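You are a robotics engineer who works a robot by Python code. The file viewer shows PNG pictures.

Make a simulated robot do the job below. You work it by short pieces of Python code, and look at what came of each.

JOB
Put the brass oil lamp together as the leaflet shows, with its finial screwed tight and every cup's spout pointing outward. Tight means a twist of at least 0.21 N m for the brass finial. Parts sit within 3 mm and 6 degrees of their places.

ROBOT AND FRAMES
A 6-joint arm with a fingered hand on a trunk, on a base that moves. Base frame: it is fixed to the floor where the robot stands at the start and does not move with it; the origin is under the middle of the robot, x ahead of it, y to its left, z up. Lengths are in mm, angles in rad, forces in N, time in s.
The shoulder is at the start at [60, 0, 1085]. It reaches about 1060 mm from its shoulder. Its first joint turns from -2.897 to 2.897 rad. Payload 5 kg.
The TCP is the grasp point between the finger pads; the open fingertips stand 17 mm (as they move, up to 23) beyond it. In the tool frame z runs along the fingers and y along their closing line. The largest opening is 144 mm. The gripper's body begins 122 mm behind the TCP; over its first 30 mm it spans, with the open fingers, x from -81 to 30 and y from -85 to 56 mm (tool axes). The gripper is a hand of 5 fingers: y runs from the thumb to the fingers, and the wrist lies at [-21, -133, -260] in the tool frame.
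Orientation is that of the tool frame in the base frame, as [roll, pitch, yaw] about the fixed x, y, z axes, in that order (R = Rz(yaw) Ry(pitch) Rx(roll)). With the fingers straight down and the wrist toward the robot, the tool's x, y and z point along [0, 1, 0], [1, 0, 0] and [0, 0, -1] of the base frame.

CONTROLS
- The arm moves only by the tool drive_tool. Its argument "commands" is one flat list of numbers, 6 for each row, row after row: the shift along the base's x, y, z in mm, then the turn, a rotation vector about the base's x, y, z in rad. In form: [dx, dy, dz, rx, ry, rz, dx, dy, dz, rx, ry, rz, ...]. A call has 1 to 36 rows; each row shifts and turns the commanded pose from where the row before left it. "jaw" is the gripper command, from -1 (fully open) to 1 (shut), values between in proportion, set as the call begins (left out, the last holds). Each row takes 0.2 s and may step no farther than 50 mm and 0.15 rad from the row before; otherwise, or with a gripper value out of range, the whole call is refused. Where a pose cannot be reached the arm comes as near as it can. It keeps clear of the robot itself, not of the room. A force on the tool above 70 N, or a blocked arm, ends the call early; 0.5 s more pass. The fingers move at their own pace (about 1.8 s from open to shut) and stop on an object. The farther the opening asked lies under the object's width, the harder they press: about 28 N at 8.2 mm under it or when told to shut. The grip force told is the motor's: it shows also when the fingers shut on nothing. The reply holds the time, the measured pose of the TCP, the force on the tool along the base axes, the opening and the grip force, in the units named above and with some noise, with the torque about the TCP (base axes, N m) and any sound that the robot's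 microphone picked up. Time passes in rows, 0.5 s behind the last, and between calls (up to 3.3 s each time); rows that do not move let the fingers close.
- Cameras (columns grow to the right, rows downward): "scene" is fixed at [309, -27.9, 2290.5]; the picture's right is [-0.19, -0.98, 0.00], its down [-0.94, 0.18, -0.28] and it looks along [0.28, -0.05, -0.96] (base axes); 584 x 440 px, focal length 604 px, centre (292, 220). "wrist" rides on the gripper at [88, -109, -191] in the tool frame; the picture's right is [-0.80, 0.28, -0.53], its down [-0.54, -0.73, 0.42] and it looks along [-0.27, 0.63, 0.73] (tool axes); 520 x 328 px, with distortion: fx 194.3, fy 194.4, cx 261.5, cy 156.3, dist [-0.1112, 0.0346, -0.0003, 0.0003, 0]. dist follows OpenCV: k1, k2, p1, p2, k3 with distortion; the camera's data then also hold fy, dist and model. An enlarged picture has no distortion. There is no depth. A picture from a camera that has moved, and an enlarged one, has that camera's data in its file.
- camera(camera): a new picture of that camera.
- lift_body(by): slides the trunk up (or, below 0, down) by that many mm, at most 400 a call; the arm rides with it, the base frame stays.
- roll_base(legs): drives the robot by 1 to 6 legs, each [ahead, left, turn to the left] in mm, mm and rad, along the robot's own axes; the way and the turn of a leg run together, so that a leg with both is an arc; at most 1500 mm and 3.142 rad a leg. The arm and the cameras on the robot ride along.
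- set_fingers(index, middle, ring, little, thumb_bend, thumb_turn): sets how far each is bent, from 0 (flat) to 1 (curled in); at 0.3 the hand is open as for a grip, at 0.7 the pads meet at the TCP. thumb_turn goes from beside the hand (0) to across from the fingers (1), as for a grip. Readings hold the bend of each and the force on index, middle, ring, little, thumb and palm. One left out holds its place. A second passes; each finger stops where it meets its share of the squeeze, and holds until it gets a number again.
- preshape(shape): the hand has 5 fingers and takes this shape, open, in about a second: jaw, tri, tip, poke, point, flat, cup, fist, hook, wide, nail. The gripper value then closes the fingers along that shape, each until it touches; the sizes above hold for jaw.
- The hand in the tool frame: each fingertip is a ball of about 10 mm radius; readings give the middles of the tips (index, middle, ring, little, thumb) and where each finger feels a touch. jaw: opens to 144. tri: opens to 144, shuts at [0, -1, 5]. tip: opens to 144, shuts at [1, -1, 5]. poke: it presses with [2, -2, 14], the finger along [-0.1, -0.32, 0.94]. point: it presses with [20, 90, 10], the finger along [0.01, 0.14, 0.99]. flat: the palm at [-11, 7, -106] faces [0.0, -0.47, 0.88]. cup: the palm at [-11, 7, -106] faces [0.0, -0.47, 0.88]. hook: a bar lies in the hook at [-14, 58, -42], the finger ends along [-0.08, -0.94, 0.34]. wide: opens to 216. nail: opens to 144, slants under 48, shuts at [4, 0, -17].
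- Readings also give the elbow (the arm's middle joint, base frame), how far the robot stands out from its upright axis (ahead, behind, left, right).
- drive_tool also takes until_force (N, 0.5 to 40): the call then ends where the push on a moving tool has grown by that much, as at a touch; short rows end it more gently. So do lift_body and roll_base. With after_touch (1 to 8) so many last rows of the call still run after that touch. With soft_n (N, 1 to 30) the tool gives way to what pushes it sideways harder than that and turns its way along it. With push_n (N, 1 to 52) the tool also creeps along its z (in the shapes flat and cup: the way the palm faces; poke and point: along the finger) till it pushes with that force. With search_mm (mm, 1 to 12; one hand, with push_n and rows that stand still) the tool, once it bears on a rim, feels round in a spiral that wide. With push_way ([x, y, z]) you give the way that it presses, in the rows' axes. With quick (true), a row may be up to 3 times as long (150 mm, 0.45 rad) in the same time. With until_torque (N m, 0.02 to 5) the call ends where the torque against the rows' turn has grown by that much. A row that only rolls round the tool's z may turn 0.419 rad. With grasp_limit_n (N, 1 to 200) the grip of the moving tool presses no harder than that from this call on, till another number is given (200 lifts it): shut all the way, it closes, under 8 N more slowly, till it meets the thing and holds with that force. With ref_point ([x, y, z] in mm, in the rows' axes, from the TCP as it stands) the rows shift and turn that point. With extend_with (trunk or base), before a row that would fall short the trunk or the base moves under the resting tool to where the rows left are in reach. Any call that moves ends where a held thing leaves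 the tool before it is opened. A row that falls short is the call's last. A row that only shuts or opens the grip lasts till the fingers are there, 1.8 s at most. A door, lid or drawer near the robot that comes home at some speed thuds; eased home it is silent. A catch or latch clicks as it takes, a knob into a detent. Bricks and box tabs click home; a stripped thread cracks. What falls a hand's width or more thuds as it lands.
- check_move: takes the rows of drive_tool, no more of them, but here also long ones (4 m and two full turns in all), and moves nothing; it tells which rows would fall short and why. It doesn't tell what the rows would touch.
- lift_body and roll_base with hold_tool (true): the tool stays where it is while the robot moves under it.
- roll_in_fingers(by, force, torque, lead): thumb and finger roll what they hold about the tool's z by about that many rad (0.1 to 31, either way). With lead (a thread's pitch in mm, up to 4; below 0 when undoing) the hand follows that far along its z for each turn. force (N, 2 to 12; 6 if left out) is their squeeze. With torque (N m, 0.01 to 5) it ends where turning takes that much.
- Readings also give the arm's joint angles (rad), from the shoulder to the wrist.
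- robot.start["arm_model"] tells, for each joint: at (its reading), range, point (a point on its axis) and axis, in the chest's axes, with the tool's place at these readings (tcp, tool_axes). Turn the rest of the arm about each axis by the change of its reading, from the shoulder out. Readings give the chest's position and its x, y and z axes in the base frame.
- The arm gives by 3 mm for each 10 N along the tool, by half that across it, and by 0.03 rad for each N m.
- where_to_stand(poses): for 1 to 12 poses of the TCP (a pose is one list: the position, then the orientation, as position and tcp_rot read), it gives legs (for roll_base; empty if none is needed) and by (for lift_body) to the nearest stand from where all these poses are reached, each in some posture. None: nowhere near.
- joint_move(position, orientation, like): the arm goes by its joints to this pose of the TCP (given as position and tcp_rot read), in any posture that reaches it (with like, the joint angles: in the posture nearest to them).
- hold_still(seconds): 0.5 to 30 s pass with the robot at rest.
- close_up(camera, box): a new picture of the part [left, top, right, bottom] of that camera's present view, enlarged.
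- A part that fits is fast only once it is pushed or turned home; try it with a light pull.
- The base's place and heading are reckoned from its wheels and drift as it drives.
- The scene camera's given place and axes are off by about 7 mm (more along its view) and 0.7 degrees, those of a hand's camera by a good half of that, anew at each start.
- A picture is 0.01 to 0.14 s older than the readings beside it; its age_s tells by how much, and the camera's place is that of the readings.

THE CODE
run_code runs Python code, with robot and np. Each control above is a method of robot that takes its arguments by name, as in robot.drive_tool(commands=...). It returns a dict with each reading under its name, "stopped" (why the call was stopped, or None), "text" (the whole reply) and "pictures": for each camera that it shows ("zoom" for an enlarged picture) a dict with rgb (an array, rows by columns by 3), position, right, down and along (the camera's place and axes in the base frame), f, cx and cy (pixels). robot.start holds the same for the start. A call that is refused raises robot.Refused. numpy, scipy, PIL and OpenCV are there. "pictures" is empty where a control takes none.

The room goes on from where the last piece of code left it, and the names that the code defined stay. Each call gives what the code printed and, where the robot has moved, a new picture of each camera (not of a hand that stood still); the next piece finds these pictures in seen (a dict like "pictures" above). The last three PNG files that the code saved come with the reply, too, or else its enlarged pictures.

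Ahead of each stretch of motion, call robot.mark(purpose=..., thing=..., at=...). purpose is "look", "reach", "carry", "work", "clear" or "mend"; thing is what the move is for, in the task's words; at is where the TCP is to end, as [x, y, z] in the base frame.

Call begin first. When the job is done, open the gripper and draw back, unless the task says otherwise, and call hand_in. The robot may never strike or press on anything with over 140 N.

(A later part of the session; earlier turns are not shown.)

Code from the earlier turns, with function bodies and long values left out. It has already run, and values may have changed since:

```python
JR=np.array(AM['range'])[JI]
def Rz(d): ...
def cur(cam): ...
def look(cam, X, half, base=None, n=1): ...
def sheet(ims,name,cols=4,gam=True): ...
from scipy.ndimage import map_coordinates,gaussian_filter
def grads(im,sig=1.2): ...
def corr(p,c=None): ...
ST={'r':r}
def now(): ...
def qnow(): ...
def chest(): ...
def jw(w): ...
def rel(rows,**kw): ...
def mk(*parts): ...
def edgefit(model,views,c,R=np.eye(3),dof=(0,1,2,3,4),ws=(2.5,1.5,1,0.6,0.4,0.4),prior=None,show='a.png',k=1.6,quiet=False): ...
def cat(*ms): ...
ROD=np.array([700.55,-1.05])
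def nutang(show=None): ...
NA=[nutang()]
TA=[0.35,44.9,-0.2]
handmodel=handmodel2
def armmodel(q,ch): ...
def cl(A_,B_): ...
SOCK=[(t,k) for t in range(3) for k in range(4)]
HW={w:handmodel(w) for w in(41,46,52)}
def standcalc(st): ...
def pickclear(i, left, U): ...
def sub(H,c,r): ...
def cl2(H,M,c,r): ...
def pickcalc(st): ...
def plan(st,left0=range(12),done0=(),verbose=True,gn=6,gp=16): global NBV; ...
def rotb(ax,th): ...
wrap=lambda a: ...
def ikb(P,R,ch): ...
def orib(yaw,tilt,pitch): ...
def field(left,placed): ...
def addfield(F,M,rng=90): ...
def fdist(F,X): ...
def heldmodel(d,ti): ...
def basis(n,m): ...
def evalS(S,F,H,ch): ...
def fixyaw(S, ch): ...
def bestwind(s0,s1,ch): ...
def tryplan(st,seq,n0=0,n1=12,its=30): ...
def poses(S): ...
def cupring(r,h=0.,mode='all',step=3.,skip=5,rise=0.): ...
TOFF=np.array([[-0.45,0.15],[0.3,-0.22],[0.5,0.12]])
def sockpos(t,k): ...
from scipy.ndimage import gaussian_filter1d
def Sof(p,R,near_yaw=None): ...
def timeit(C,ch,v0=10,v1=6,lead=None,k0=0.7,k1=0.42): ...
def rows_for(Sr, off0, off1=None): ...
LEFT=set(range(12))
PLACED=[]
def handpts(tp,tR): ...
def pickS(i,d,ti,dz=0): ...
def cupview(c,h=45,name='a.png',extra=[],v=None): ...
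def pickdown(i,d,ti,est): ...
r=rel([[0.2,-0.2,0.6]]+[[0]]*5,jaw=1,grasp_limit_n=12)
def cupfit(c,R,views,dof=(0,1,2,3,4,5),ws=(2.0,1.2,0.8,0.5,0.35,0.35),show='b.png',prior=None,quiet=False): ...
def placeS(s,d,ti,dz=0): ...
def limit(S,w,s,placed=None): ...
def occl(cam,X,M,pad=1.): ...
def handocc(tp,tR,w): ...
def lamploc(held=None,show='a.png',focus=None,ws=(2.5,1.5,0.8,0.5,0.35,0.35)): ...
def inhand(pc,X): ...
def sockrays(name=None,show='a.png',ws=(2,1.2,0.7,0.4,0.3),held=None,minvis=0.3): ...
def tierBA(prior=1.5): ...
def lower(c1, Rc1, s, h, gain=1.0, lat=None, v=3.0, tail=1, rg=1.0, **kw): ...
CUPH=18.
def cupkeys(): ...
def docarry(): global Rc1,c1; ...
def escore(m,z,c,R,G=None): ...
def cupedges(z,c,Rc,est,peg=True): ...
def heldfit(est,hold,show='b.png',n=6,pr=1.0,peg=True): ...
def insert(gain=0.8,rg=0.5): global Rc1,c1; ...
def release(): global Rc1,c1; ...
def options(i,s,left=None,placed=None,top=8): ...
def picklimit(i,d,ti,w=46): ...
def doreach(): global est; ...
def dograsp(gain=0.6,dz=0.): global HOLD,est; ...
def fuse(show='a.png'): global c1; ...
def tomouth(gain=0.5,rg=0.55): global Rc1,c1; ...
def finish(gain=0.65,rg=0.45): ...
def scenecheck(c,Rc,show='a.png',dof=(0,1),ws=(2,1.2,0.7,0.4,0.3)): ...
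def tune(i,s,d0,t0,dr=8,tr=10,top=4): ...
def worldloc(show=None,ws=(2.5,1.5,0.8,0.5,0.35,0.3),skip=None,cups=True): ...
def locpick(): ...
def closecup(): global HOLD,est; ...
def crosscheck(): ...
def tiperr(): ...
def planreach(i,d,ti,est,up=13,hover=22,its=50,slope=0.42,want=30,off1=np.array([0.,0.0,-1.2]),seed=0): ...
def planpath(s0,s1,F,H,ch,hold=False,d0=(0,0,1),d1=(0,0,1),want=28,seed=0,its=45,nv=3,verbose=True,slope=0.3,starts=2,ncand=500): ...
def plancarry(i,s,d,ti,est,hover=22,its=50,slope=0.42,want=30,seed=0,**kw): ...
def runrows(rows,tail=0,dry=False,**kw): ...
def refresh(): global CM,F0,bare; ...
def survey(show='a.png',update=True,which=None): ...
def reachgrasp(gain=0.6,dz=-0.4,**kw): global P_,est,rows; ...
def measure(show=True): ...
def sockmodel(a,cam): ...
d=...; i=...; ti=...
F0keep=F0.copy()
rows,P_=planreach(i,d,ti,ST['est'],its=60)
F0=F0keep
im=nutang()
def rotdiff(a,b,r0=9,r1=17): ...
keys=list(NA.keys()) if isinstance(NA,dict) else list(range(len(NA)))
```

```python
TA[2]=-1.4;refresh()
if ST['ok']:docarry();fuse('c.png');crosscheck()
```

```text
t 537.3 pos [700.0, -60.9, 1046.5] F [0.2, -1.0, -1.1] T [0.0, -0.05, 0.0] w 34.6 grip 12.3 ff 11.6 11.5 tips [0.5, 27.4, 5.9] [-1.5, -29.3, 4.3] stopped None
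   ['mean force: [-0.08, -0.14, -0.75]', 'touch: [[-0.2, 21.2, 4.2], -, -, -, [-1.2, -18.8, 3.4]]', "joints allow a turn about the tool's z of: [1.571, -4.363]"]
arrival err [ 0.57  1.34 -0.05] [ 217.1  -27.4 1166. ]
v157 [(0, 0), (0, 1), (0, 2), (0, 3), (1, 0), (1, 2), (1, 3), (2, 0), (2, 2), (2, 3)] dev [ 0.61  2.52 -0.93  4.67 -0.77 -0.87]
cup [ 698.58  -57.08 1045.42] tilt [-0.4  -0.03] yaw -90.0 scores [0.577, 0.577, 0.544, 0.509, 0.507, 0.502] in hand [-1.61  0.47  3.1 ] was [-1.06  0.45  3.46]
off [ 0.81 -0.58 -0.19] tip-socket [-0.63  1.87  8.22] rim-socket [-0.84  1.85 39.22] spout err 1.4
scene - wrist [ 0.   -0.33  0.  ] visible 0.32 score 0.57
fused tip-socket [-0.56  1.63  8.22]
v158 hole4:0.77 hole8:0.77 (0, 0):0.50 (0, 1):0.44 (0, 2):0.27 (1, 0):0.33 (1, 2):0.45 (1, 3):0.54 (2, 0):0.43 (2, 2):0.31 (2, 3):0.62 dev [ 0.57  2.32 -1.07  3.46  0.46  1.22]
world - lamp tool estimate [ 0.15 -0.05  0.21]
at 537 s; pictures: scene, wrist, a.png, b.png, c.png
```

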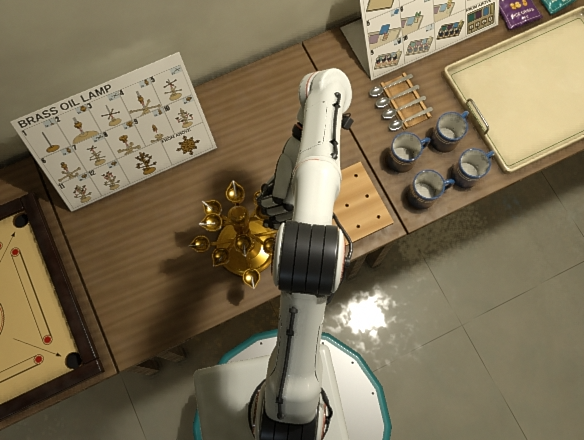

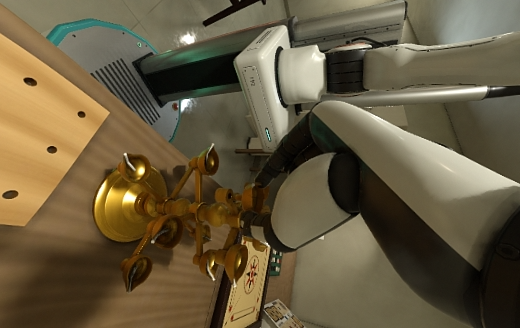

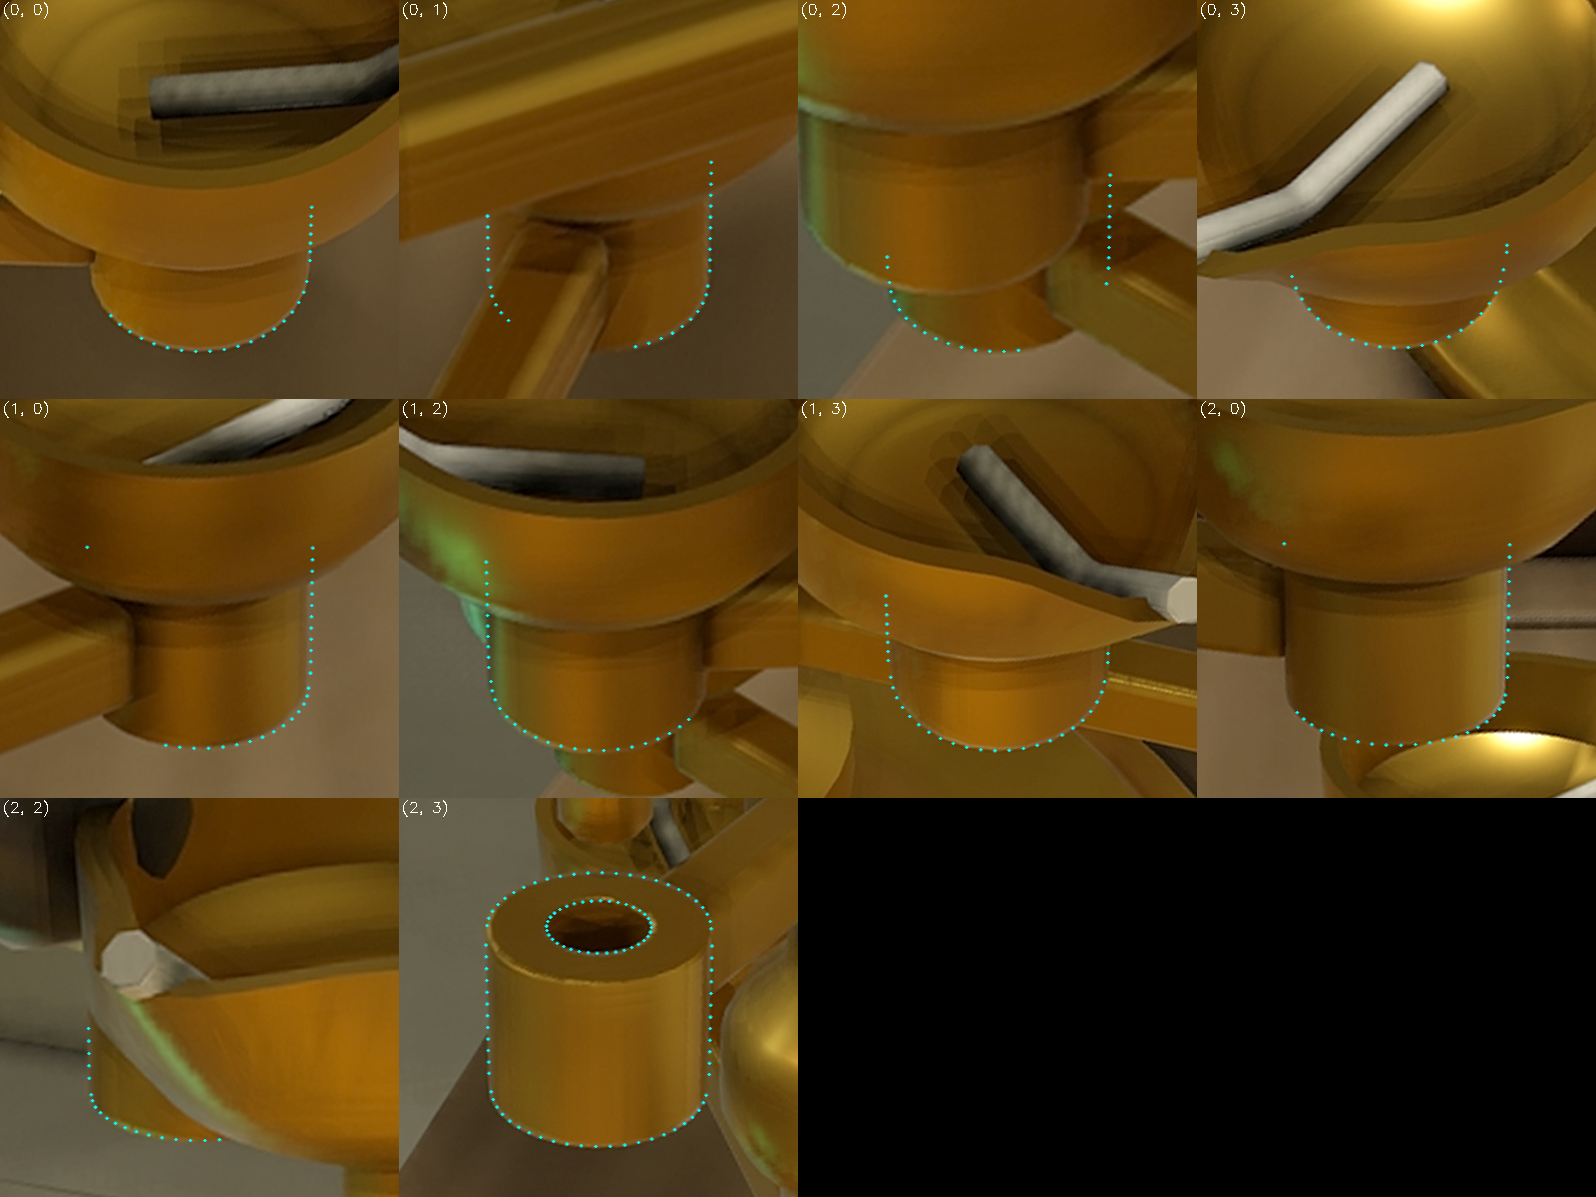

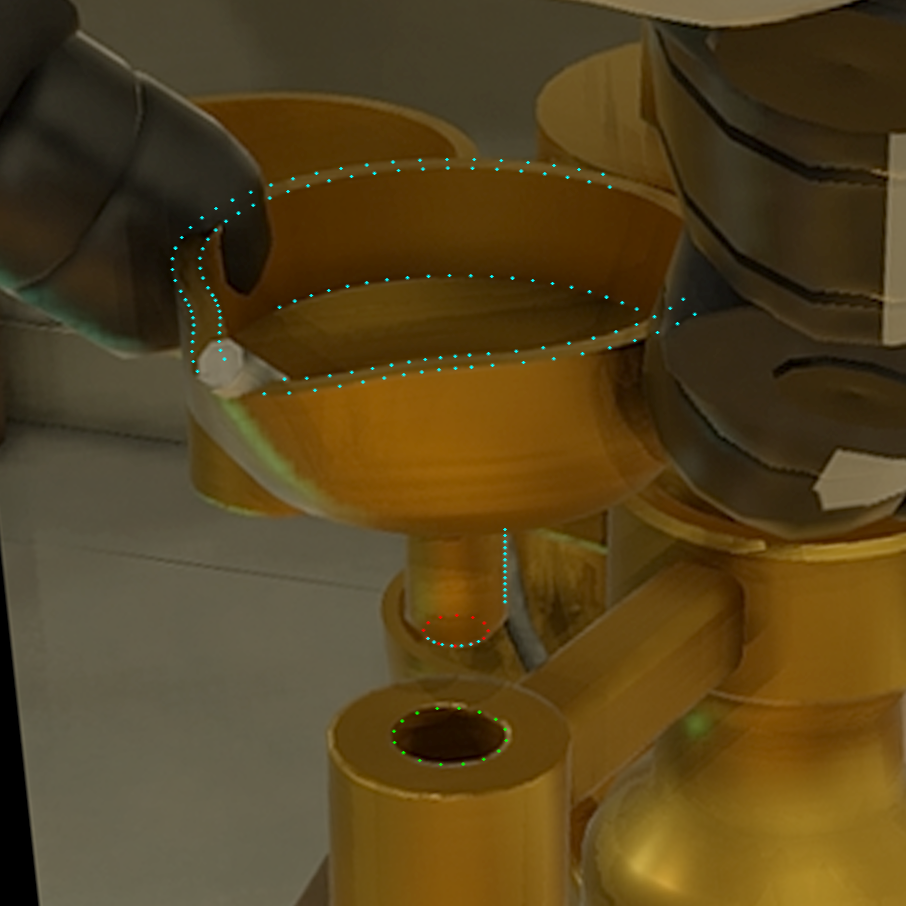

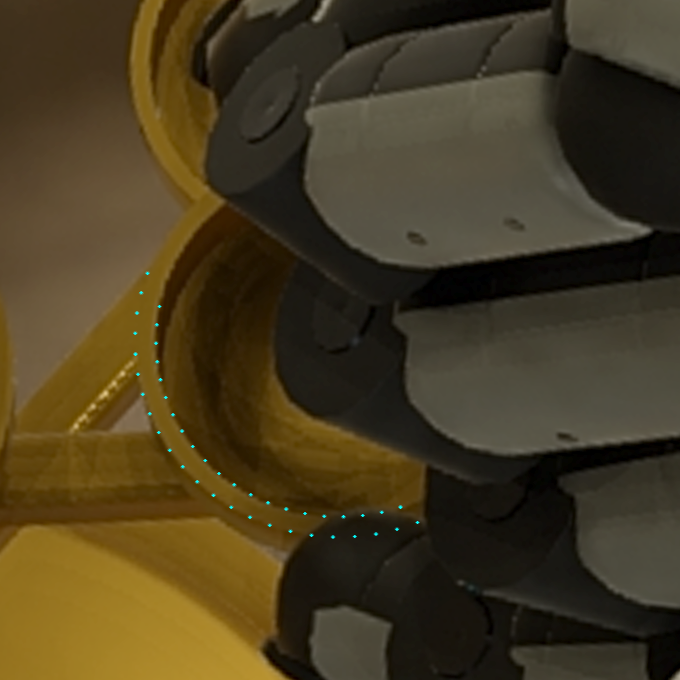

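```python
tomouth(0.6,rg=0.1)
if not ST['r']['stopped'] and tiperr()<1.5:
    insert(0.7,0.1);o=survey('a.png',update=False)
```

```text
t 538.3 pos [699.2, -63.2, 1040.7] F [0.0, -0.9, -0.2] T [-0.01, -0.02, 0.0] w 34.6 grip 12.0 ff 11.6 11.5 tips [0.5, 27.4, 5.9] [-1.5, -29.3, 4.3] stopped None
   ['touch: [[0.8, 21.0, 5.4], -, -, -, [-0.6, -19.3, 4.3]]', "joints allow a turn about the tool's z of: [1.571, -4.363]"]
v159 [(0, 0), (0, 1), (0, 2), (0, 3), (1, 0), (1, 2), (1, 3), (2, 0), (2, 3)] dev [ 1.51  2.19  0.19  3.51  0.13 -0.89]
cup [ 698.9   -58.87 1040.53] tilt [-0.6  -0.19] yaw -90.4 scores [0.564, 0.562, 0.562, 0.562, 0.534, 0.522] in hand [-1.58  0.22  2.88] was [-1.34  0.46  3.28]
off [-0.06 -1.26 -0.95] tip-socket [-0.19  0.17  3.33] rim-socket [-0.52  0.07 34.33] spout err 1.0
scene - wrist [-0.27  0.38  0.  ] visible 0.32 score 0.58
fused tip-socket [-0.41  0.5   3.33]
t 540.3 pos [700.8, -63.1, 1024.1] F [-0.6, 0.0, 1.2] T [-0.03, -0.02, -0.01] w 33.6 grip 12.3 ff 11.5 11.3 tips [0.5, 27.4, 5.9] [-1.5, -29.3, 4.3] stopped stopped in row 6: the force on the tool changed by as much as was asked; the commanded pose now lies on the row's line, as far along as the tool got
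   ['touch: [[0.3, 20.2, 5.0], -, -, -, [-0.6, -18.9, 4.1]]', "joints allow a turn about the tool's z of: [1.571, -4.363]", "stopped in row 6: the force on the tool changed by as much as was asked; the commanded pose now lies on the row's line, as far along as the tool got"]
v160 [(0, 0), (0, 1), (0, 2), (0, 3), (1, 0), (1, 2), (1, 3), (2, 0), (2, 3)] dev [ 0.92  1.55 -0.54  5.58 -0.32 -1.41]
cup [ 699.78  -59.93 1024.52] tilt [-0.08  0.22] yaw -89.9 scores [0.588, 0.588, 0.588, 0.587, 0.533, 0.523] in hand [-1.79  0.21  2.85] was [-1.46  0.34  3.08]
off [ 0.68  0.04 -1.39] tip-socket [  0.4   -1.12 -12.68] rim-socket [ 0.36 -1.   18.32] spout err 1.5
(0, 0) cup  d [2.84 1.24] ang 0.90 r 107.9 spout 2.1 vis 0.64 sc 0.57
(0, 1) cup  d [-0.22 -0.35] ang 0.37 r 104.7 spout -0.2 vis 1.00 sc 0.75
(0, 2) cup  d [0.62 0.17] ang 0.16 r 104.4 spout 1.4 vis 1.00 sc 0.76
(1, 0) cup  d [-0.55 -0.38] ang 45.43 r 81.3 spout 44.2 vis 0.95 sc 0.67
(1, 1) cup  d [ 0.55 -0.26] ang 45.20 r 81.4 spout 46.1 vis 1.00 sc 0.70
(1, 3) cup  d [ 0.15 -0.61] ang 45.11 r 82.5 spout 43.7 vis 0.42 sc 0.66
(2, 0) cup  d [ 0.   -0.74] ang -2.13 r 58.0 spout -0.8 vis 1.00 sc 0.77
(2, 1) cup  d [0.65 0.25] ang -2.04 r 58.3 spout -1.2 vis 1.00 sc 0.75
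(2, 2) cup  d [-0.3  -0.23] ang -1.17 r 58.3 spout -0.9 vis 1.00 sc 0.68
at 540 s; pictures: scene, wrist, b.png, a.png
```

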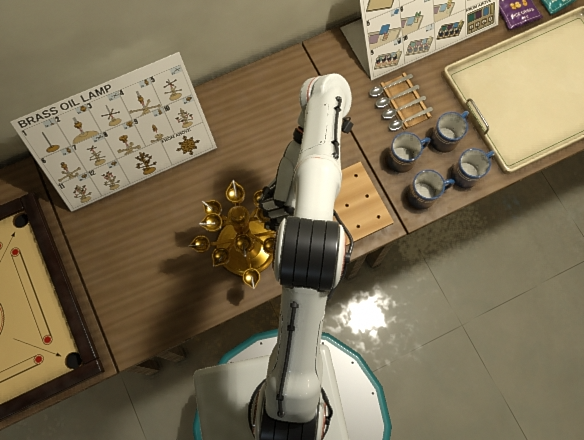

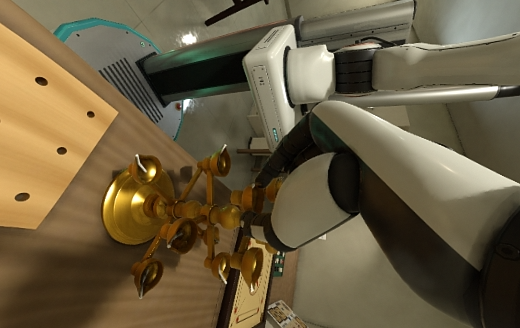

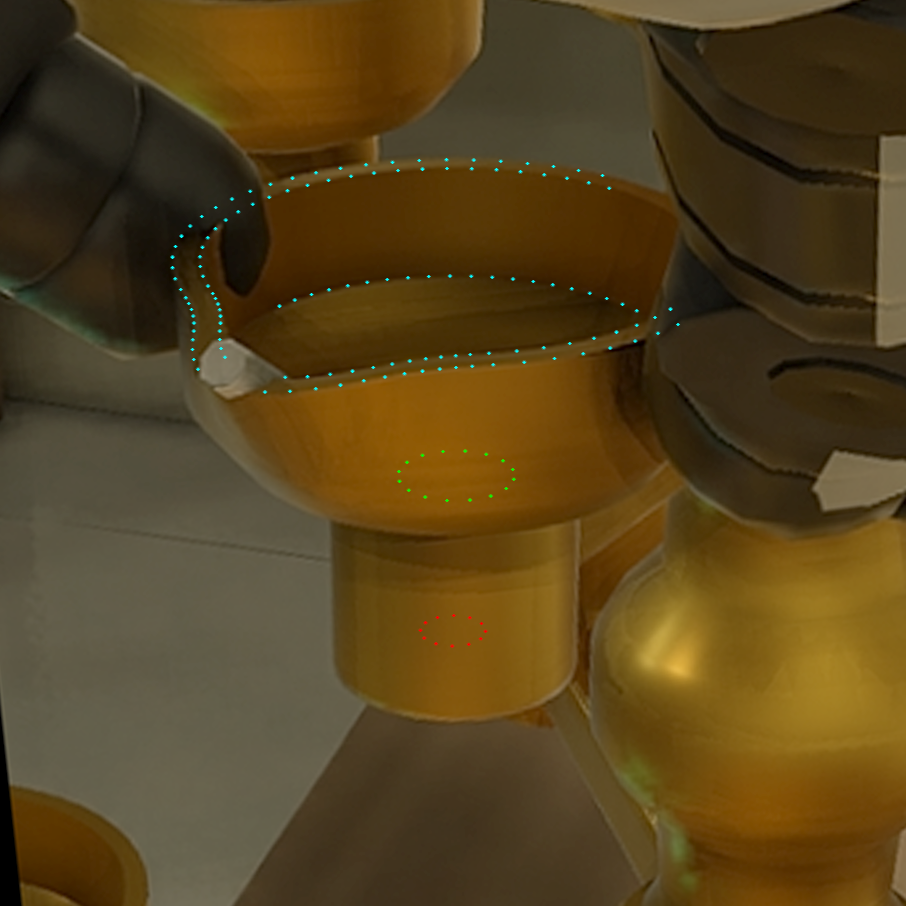

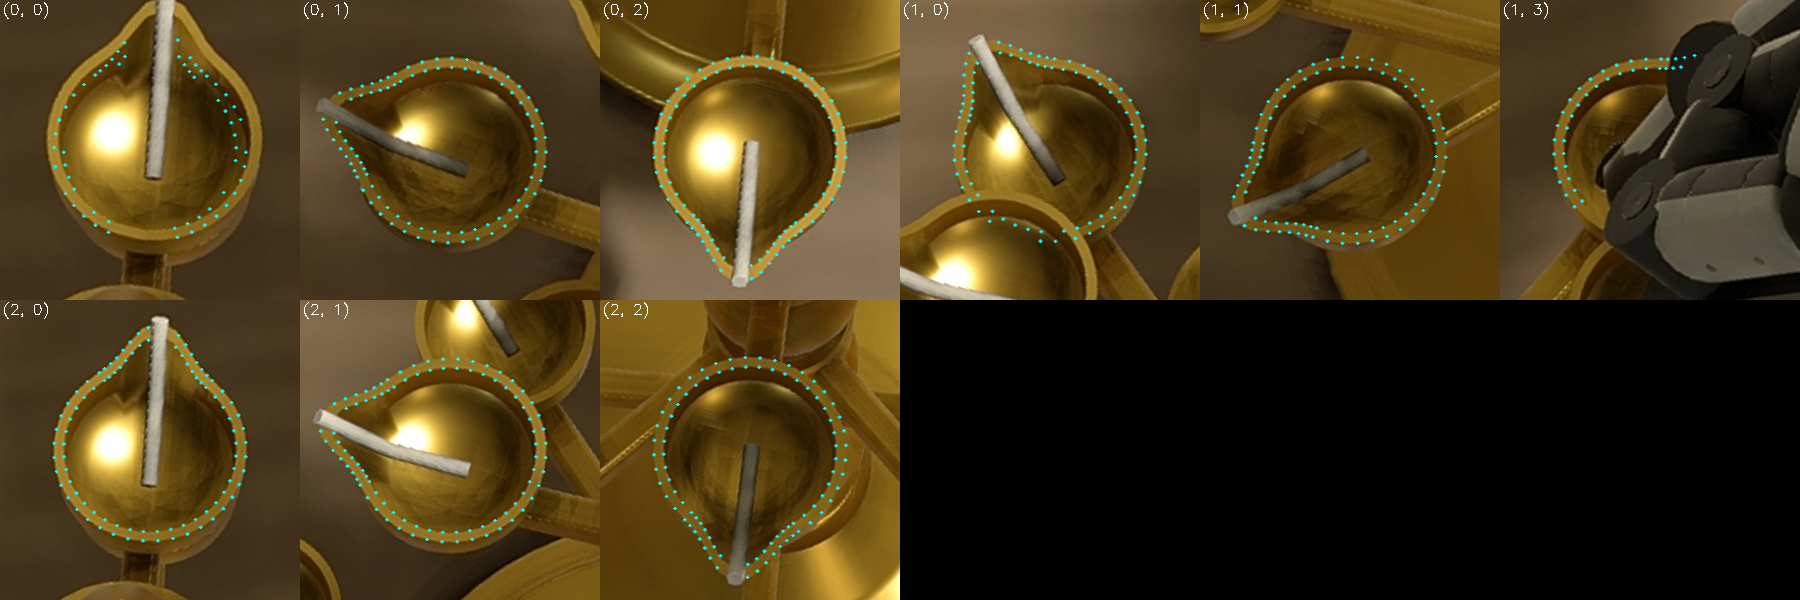

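```python
def topang():
    pS=corr(cur('scene'));out=[]
    for a in[(2,0),(2,1),(2,2)]:
        c=sockpos(*a)+[0,0,CUPH];hd=TA[2]+90*a[1];m=mk(cupring(20.5),cupring(18.4));zs=corr(look('scene',c,36,pS,4));G=grads(zs['rgb'],1.0)
        c0=max(((escore(m,zs,c+[u,v,0],Rz(hd),G),u,v) for u in np.arange(-3.2,3.3,0.4) for v in np.arange(-3.2,3.3,0.4)))
        c2,R2=edgefit(m,[zs],c+[c0[1],c0[2],0],Rz(hd),dof=(0,1,5),ws=(0.9,0.7,0.5,0.4,0.3,0.3),prior=[3]*3+[.2]*3,show=None,quiet=True)
        dd=c2[:2]-ROD-TOFF[2];out.append((np.degrees(np.arctan2(dd[1],dd[0]))-90*a[1]+90)%360-90)
    print('top cups at',np.round(out,2),'mean %.2f'%np.mean(out));return np.mean(out)
robot.mark(purpose='mend',thing='small cross',at=[float(x) for x in now()[0]+[2,0,0]])
rel([[0.55,0.1,0.08]]*4+[[0]]*3,until_force=3)
topang();c1,Rc1=measure(1)
```

```text
t 541.9 pos [702.8, -63.6, 1024.4] F [-1.6, 0.0, 1.3] T [0.04, 0.04, 0.04] w 33.6 grip 12.1 ff 12.5 10.8 tips [0.5, 27.4, 5.9] [-1.0, -27.7, 4.2] stopped None
   ['mean force: [-1.92, -0.14, 1.56]', 'touch: [[0.3, 20.9, 4.8], -, -, -, [-1.1, -19.3, 4.0]]', "joints allow a turn about the tool's z of: [1.571, -4.363]"]
top cups at [-1.16 -1.17 -0.23] mean -0.85
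v161 [(0, 0), (0, 1), (0, 2), (0, 3), (1, 0), (1, 2), (1, 3), (2, 0), (2, 3)] dev [ 2.03 -0.45 -0.49 -0.72 -1.06 -0.28]
cup [ 700.62  -60.05 1024.95] tilt [-0.02  0.17] yaw -89.7 scores [0.586, 0.585, 0.585, 0.532, 0.524, 0.516] in hand [-1.63  0.51  2.68] was [-1.62  0.27  2.96]
off [ 1.56 -0.58 -1.48] tip-socket [  1.21  -1.21 -12.25] rim-socket [ 1.2  -1.12 18.75] spout err 1.7
at 542 s; pictures: scene, wrist, b.png
```

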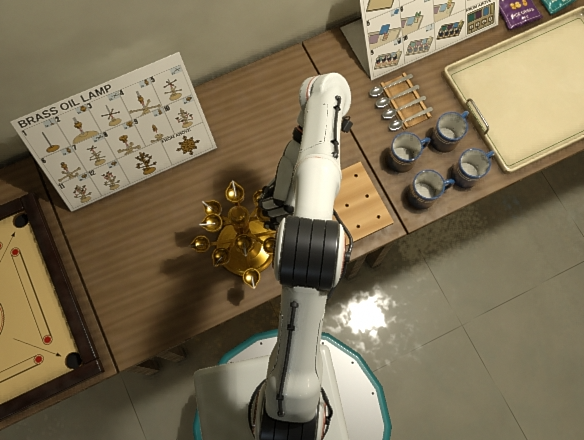

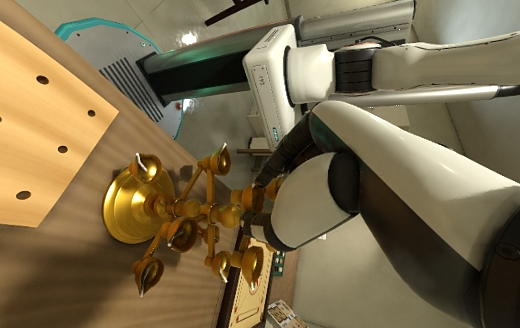

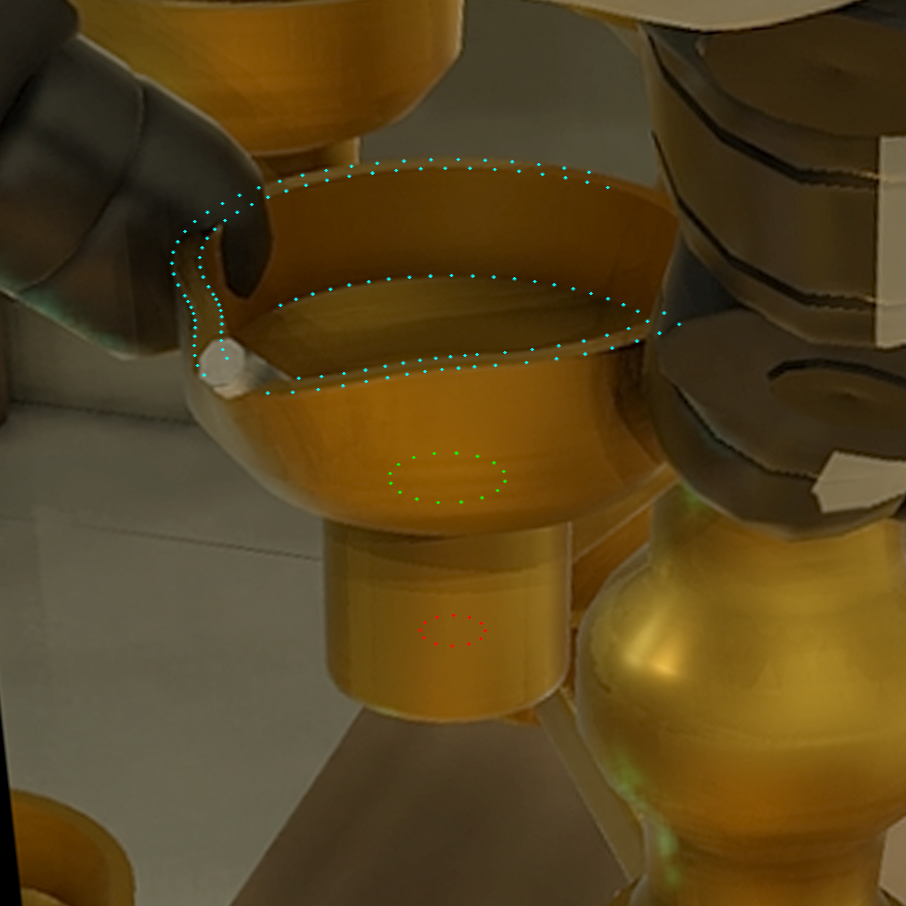

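```python
print(now())
print(TA, PLACED, LEFT)
print(topang())
```

```text
(array([ 702.8,  -63.6, 1024.4]), array([[ 0.  , -1.  , -0.04],
       [-0.75, -0.03,  0.66],
       [-0.66,  0.03, -0.75]]))
[0.25, 45.3390860490378, -1.4] [(0, 2), (0, 0), (0, 1), (0, 3), (1, 3), (1, 0), (1, 1), (1, 2), (2, 2), (2, 0), (2, 1)] set()
top cups at [-1.16 -1.17 -0.24] mean -0.85
-0.8547218119773987
at 542 s; pictures: 5759_zoom.png, 5760_zoom.png, 5761_zoom.png
```

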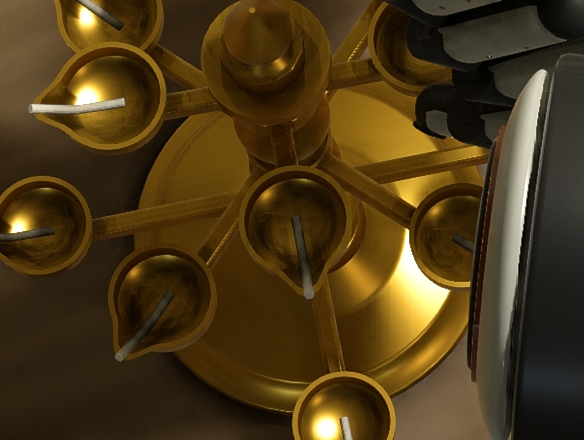

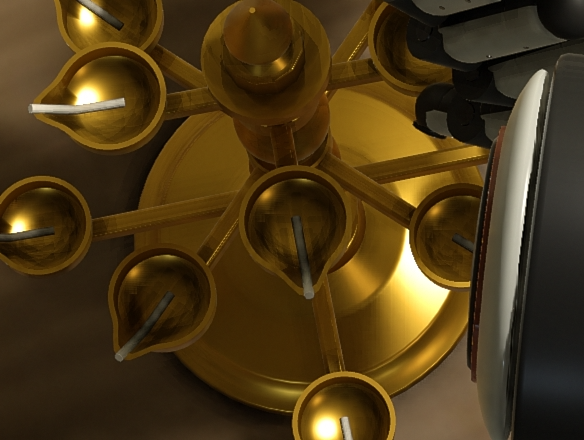

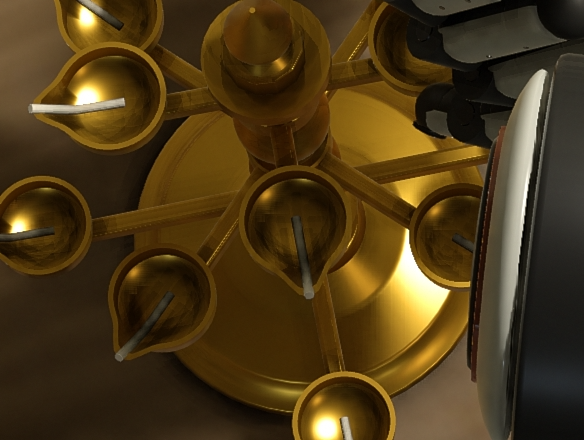

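```python
TA[2]=-0.85;refresh()
release()
print(topang())
print(now(), ST['r']['width'])
```

```text
t 543.6 pos [704.1, -62.0, 1023.7] F [-0.9, 0.5, -1.0] T [0.01, -0.01, -0.02] w 45.5 grip 0.1 ff 0.1 0.0 tips [0.0, 34.1, 5.9] [-0.3, -34.5, 4.4] stopped None
   ['mean force: [-0.48, -0.19, 0.4]', "joints allow a turn about the tool's z of: [1.571, -4.363]"]
v162 [(0, 0), (0, 1), (0, 2), (0, 3), (1, 0), (1, 2), (1, 3), (2, 0), (2, 3)] dev [ 0.22  0.62 -0.62  0.58  0.42  0.96]
cup [ 700.86  -59.52 1024.64] tilt [-0.1   0.24] yaw -90.1 scores [0.674, 0.674, 0.674, 0.673, 0.585, 0.375] in hand [-1.59  1.68  2.12] was [-1.63  0.39  2.82]
off [ 1.47  0.06 -1.45] tip-socket [  0.94  -0.7  -12.56] rim-socket [ 0.88 -0.57 18.44] spout err 0.7
top cups at [-1.31 -1.3  -0.41] mean -1.01
-1.0054366661799417
(array([ 704.1,  -62. , 1023.7]), array([[ 0.  , -1.  , -0.04],
       [-0.75, -0.03,  0.66],
       [-0.66,  0.03, -0.75]])) 45.5
at 544 s; pictures: scene, wrist, b.png
```

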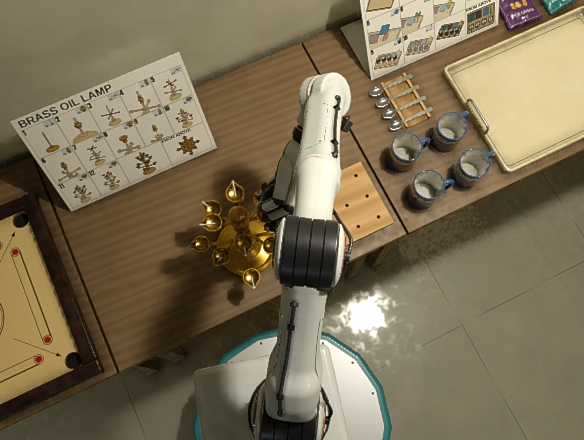

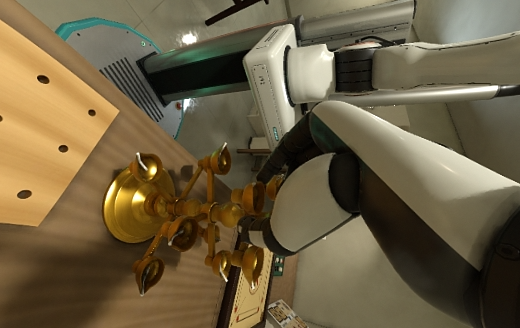

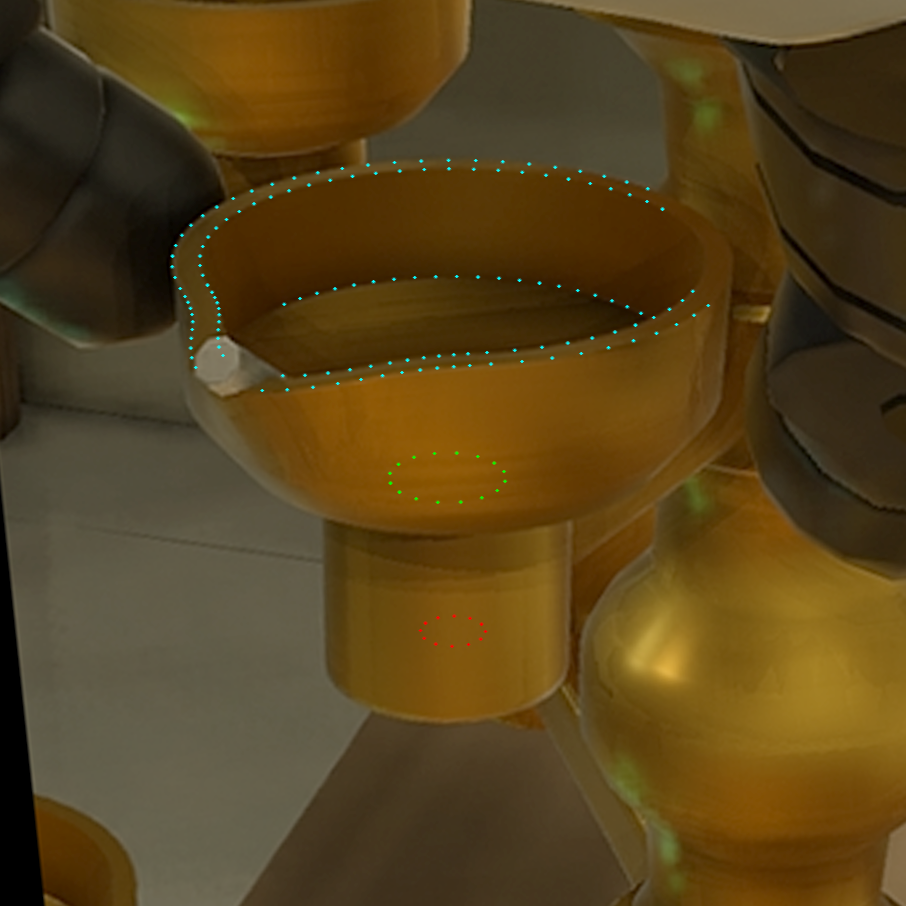

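```python
print(ST['est'][0], PLACED, qnow(), chest())
F=field(LEFT,PLACED);ch=chest()
s0=Sof(*ST['est'],near_yaw=183);print(s0)
off0=now()[0]-ST['est'][0];print('off',off0)
for s1 in ([690,-240,1110,178,-41],[660,-260,1110,170,-41],[640,-280,1110,165,-41]):
    s1=np.array(s1,float)
    C=np.array([s0,s0+[0,0,22,0,0],s0+[0,-18,50,0,0],s0+(s1-s0)*[.5,.5,.9,.5,.5],s1+(s0-s1)*[.15,.15,0,.15,.15],s1])
    S=basis(len(C),60)@C
    c,m,dt,dp,da,body,Q=evalS(S[None],F,HW[46],ch)
    print(s1,'\n c',np.round(c[0,::4],1),'\n m',m.min().round(2),'body',body.min().round(0),'rows',dt.sum().round(1),'q',Q[0,-1].round(2))
    P_,R=poses(S);print(' elbow',ikb(P_,R,ch)[2][[0,-1]].round(0),'wrist',ikb(P_,R,ch)[3][[0,-1]].round(0))
```

```text
[ 702.63  -62.06 1025.15] [(0, 2), (0, 0), (0, 1), (0, 3), (1, 3), (1, 0), (1, 1), (1, 2), (2, 2), (2, 0), (2, 1), (2, 3)] [ 0.31  0.62  1.55 -0.6   2.38  1.61] [ 217.1  -27.4 1166. ]
[ 702.62  -58.86 1021.16  181.67  -41.03]
off [ 1.47  0.06 -1.45]
[ 690. -240. 1110.  178.  -41.] 
 c [ 0.5  5.  13.1 20.7 29.2 35.  35.  35.  35.  35.  35.  35.  35.  35.
 35. ] 
 m -0.62 body 230.0 rows 6.9 q [ 0.6   0.71  1.17 -1.43  3.14  0.79]
 elbow [[ 503. -100. 1431.]
 [ 491. -174. 1409.]] wrist [[ 846. -213. 1232.]
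 [ 823. -403. 1321.]]
[ 660. -260. 1110.  170.  -41.] 
 c [ 0.5  5.  13.2 21.  29.5 35.  35.  35.  35.  35.  35.  35.  35.  35.
 35. ] 
 m -0.47 body 230.0 rows 6.9 q [ 0.7   0.65  1.28 -1.4   3.14  0.83]
 elbow [[ 503. -100. 1431.]
 [ 464. -183. 1425.]] wrist [[ 846. -213. 1232.]
 [ 769. -439. 1321.]]
[ 640. -280. 1110.  165.  -41.] 
 c [ 0.5  5.  13.3 21.3 29.3 35.  35.  35.  35.  35.  35.  35.  35.  35.
 35. ] 
 m -0.41 body 224.0 rows 7.1 q [ 0.77  0.62  1.31 -1.38  3.14  0.84]
 elbow [[ 503. -100. 1431.]
 [ 448. -192. 1431.]] wrist [[ 846. -213. 1232.]
 [ 733. -468. 1321.]]
at 544 s; pictures: none, as the robot has not moved
```

```python
print(JR)
cam=corr(cur('scene'))['position']
pts=np.array([sockpos(*a)+[0,0,CUPH]+d for a in SOCK for d in ([0,0,0],[25,0,0],[-25,0,0],[0,25,0],[0,-25,0])])
res=[]
for x in (620,660,700):
  for y in (-200,-230,-260):
    for z in (1080,1110):
      for yaw in (120,135,150,160,170,180,195):
        for ti in (-41,-25,-10):
            s1=np.array([x,y,z,yaw,ti],float)
            C=np.array([s0,s0+[0,0,22,0,0],s0+[0,-18,50,0,0]+(s1-s0)*[0,0,0,.05,.05],s0+(s1-s0)*[.5,.5,.9,.5,.5],s1+(s0-s1)*[.15,.15,0,.15,.15],s1])
            S=basis(len(C),40)@C
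            c,m,dt,dp,da,body,Q=evalS(S[None],F,HW[46],ch)
            if m.min()<0.1:continue
            P_,R=poses(S[-1:]);rob=cat((P_[0]+HW[46][0]@R[0].T,HW[46][1]),armmodel(Q[0,-1],ch))
            hid=occl(cam,pts,rob,0).mean()
            res.append((hid,dt.sum(),m.min(),c[0,10:].min(),*s1))
res=np.array(res);o=np.lexsort((res[:,1],res[:,0]))
print(len(res));print(np.round(res[o[:15]],2))
```

```text
[[-2.86  2.86]
 [-1.47  2.06]
 [ 0.03  2.57]
 [-2.86  2.86]
 [-2.86  2.86]
 [-3.    3.  ]]
309
[[   0.      4.23    0.25   25.06  700.   -200.   1080.    180.    -25.  ]
 [   0.      4.23    0.16   25.77  660.   -200.   1080.    170.    -41.  ]
 [   0.      4.28    0.3    25.74  660.   -200.   1080.    180.    -25.  ]
 [   0.      4.29    0.3    25.    700.   -200.   1080.    170.    -25.  ]
 [   0.      4.39    0.32   25.78  660.   -200.   1080.    170.    -25.  ]
 [   0.      4.49    0.21   24.92  700.   -200.   1080.    160.    -41.  ]
 [   0.      4.56    0.15   26.76  700.   -200.   1110.    170.    -25.  ]
 [   0.      4.57    0.32   24.86  620.   -200.   1080.    180.    -25.  ]
 [   0.      4.58    0.26   24.9   620.   -200.   1080.    170.    -41.  ]
 [   0.      4.58    0.19   24.83  620.   -200.   1080.    180.    -41.  ]
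 [   0.      4.59    0.29   25.7   660.   -200.   1080.    160.    -41.  ]
 [   0.      4.61    0.2    27.29  660.   -200.   1110.    180.    -25.  ]
 [   0.      4.61    0.25   27.37  660.   -200.   1110.    170.    -25.  ]
 [   0.      4.67    0.33   24.93  620.   -200.   1080.    170.    -25.  ]
 [   0.      4.8     0.14   27.41  660.   -200.   1110.    160.    -41.  ]]
at 544 s; pictures: none, as the robot has not moved
```

```python
s1=np.array([660,-240,1095,165,-32],float)
C=np.array([s0,s0+[0,0,22,0,0],s0+[0,-18,50,0,0]+(s1-s0)*[0,0,0,.05,.05],s0+(s1-s0)*[.5,.5,.9,.5,.5],s1+(s0-s1)*[.15,.15,0,.15,.15],s1])
Sr=timeit(C,ch,v0=8,v1=8)
c,m,dt,dp,da,body,Q=evalS(Sr[None],F,HW[46],ch);print(np.round(Sr,1));print('c46',c.round(1),'m',m.round(2))
Hw=handmodel(120);c2=evalS(Sr[None],F,Hw,ch)[0];print('c120',c2.round(1))
k=int(np.argmax(c2[0]>20));print('open from row',k)
assert m.min()>0.15 and c[0,2:].min()>8 and 0<k<len(Sr)-2 and c2[0,k:].min()>20
rows,P_,Rr=rows_for(Sr,off0);print(np.round(rows,2))
robot.mark(purpose='clear',thing='brass oil lamp',at=[float(x) for x in P_[-1]])
r=runrows(rows[:k])
if not r['stopped']:
    r=runrows(rows[k:],tail=1,jaw=jw(120))
print(now())
```

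```text
[[ 702.6  -58.9 1021.2  181.7  -41. ]
 [ 702.6  -59.5 1030.9  181.6  -41. ]
 [ 702.2  -65.2 1048.3  181.3  -40.8]
 [ 697.3  -92.3 1071.   179.1  -39.6]
 [ 686.7 -132.3 1082.9  175.2  -37.5]
 [ 676.5 -171.3 1089.5  171.4  -35.5]
 [ 669.7 -199.2 1092.8  168.8  -34. ]
 [ 665.1 -218.3 1094.3  167.   -33.1]
 [ 662.1 -231.2 1094.9  165.8  -32.4]
 [ 660.  -240.  1095.   165.   -32. ]]
c46 [[ 0.5  3.2 16.  35.  35.  35.  35.  35.  35.  35. ]] m [[0.48 0.44 0.38 0.29 0.25 0.23 0.21 0.19 0.18 0.18]]
c120 [[23.6 24.2 35.  35.  35.  35.  35.  35.  35.  35. ]]
open from row 0
Traceback (most recent call last):
  File "code196", line 7, in <module>
    assert m.min()>0.15 and c[0,2:].min()>8 and 0<k<len(Sr)-2 and c2[0,k:].min()>20
           ^^^^^^^^^^^^^^^^^^^^^^^^^^^^^^^^^^^^^^^^^^^^^^^^^^^^^^^^^^^^^^^^^^^^^^^^
AssertionError
at 544 s; pictures: none, as the robot has not moved
```

```python
ok=True
for w_ in (46,55,65,80,100,120):
    cw=evalS(Sr[None],F,handmodel(w_),ch)[0][0];print(w_,cw[:4].round(1))
    if w_>46 and cw.min()<3:ok=False
assert ok and m.min()>0.15
rows,P_,Rr=rows_for(Sr,off0)
robot.mark(purpose='clear',thing='brass oil lamp',at=[float(x) for x in P_[-1]])
r=runrows(rows,tail=1,jaw=jw(120))
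print(now())
```

```text
46 [ 0.5  3.2 16.  35. ]
55 [ 4.9  7.1 19.5 35. ]
65 [ 9.9 11.7 23.  35. ]
80 [17.4 18.8 28.3 35. ]
100 [21.5 22.1 34.2 35. ]
120 [23.6 24.2 35.  35. ]
t 546.0 pos [657.3, -241.7, 1099.2] F [-0.5, 0.3, 0.6] T [-0.02, -0.01, 0.0] w 121.9 grip 0.1 ff 0.0 0.0 tips [0.2, 69.5, 5.9] [0.0, -71.3, 3.2] stopped None
   ["joints allow a turn about the tool's z of: [0.175, -4.363]"]
(array([ 657.3, -241.7, 1099.2]), array([[-0.24, -0.96,  0.11],
       [-0.81,  0.26,  0.52],
       [-0.53,  0.03, -0.85]]))
at 546 s; pictures: scene, wrist
```

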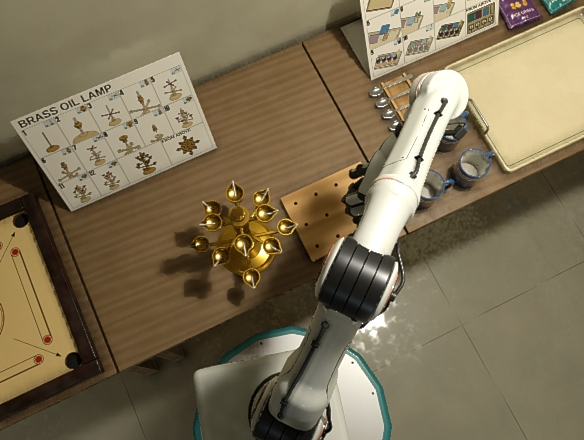

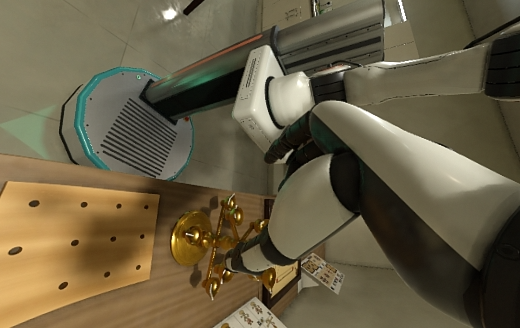

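```python
out=survey('a.png',update=False)
print('finial change',rotdiff(NA[1],nutang()))
from PIL import Image
z1=robot.close_up(camera='scene',box=[175,170,315,295])['pictures']['zoom']['rgb']
z2=robot.close_up(camera='scene',box=[120,105,220,185])['pictures']['zoom']['rgb']
Image.fromarray(z1).resize((z1.shape[1]*2,z1.shape[0]*2),Image.LANCZOS).save('b.png')
Image.fromarray(z2).resize((z2.shape[1]*2,z2.shape[0]*2),Image.LANCZOS).save('c.png')
```

```text
(0, 0) cup  d [-2.54 -0.34] ang 0.07 r 102.5 spout -2.4 vis 0.62 sc 0.57
(0, 1) cup  d [-0.61 -0.31] ang 0.58 r 104.7 spout -0.1 vis 1.00 sc 0.75
(0, 2) cup  d [ 0.63 -0.21] ang 0.37 r 104.4 spout 1.6 vis 1.00 sc 0.76
(0, 3) cup  d [0.29 0.49] ang 0.41 r 104.5 spout 0.7 vis 1.00 sc 0.77
(1, 0) cup  d [-0.94 -0.1 ] ang 45.76 r 81.3 spout 44.3 vis 0.97 sc 0.67
(1, 1) cup  d [ 0.31 -0.57] ang 45.47 r 81.4 spout 46.3 vis 1.00 sc 0.73
(1, 2) cup  d [ 0.32 -0.83] ang 45.90 r 82.4 spout 45.7 vis 1.00 sc 0.76
(1, 3) cup  d [ 0.43 -0.33] ang 45.39 r 82.5 spout 45.9 vis 0.96 sc 0.73
(2, 0) cup  d [ 0.02 -0.46] ang -1.31 r 58.0 spout 0.0 vis 1.00 sc 0.77
(2, 1) cup  d [0.45 0.27] ang -1.29 r 58.3 spout -0.6 vis 1.00 sc 0.74
(2, 2) cup  d [-0.24 -0.4 ] ang -0.45 r 58.2 spout -0.1 vis 1.00 sc 0.74
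(2, 3) cup  d [0.7  0.03] ang -0.16 r 58.0 spout -0.5 vis 1.00 sc 0.75
finial change 0.25
at 546 s; pictures: a.png, b.png, c.png
```

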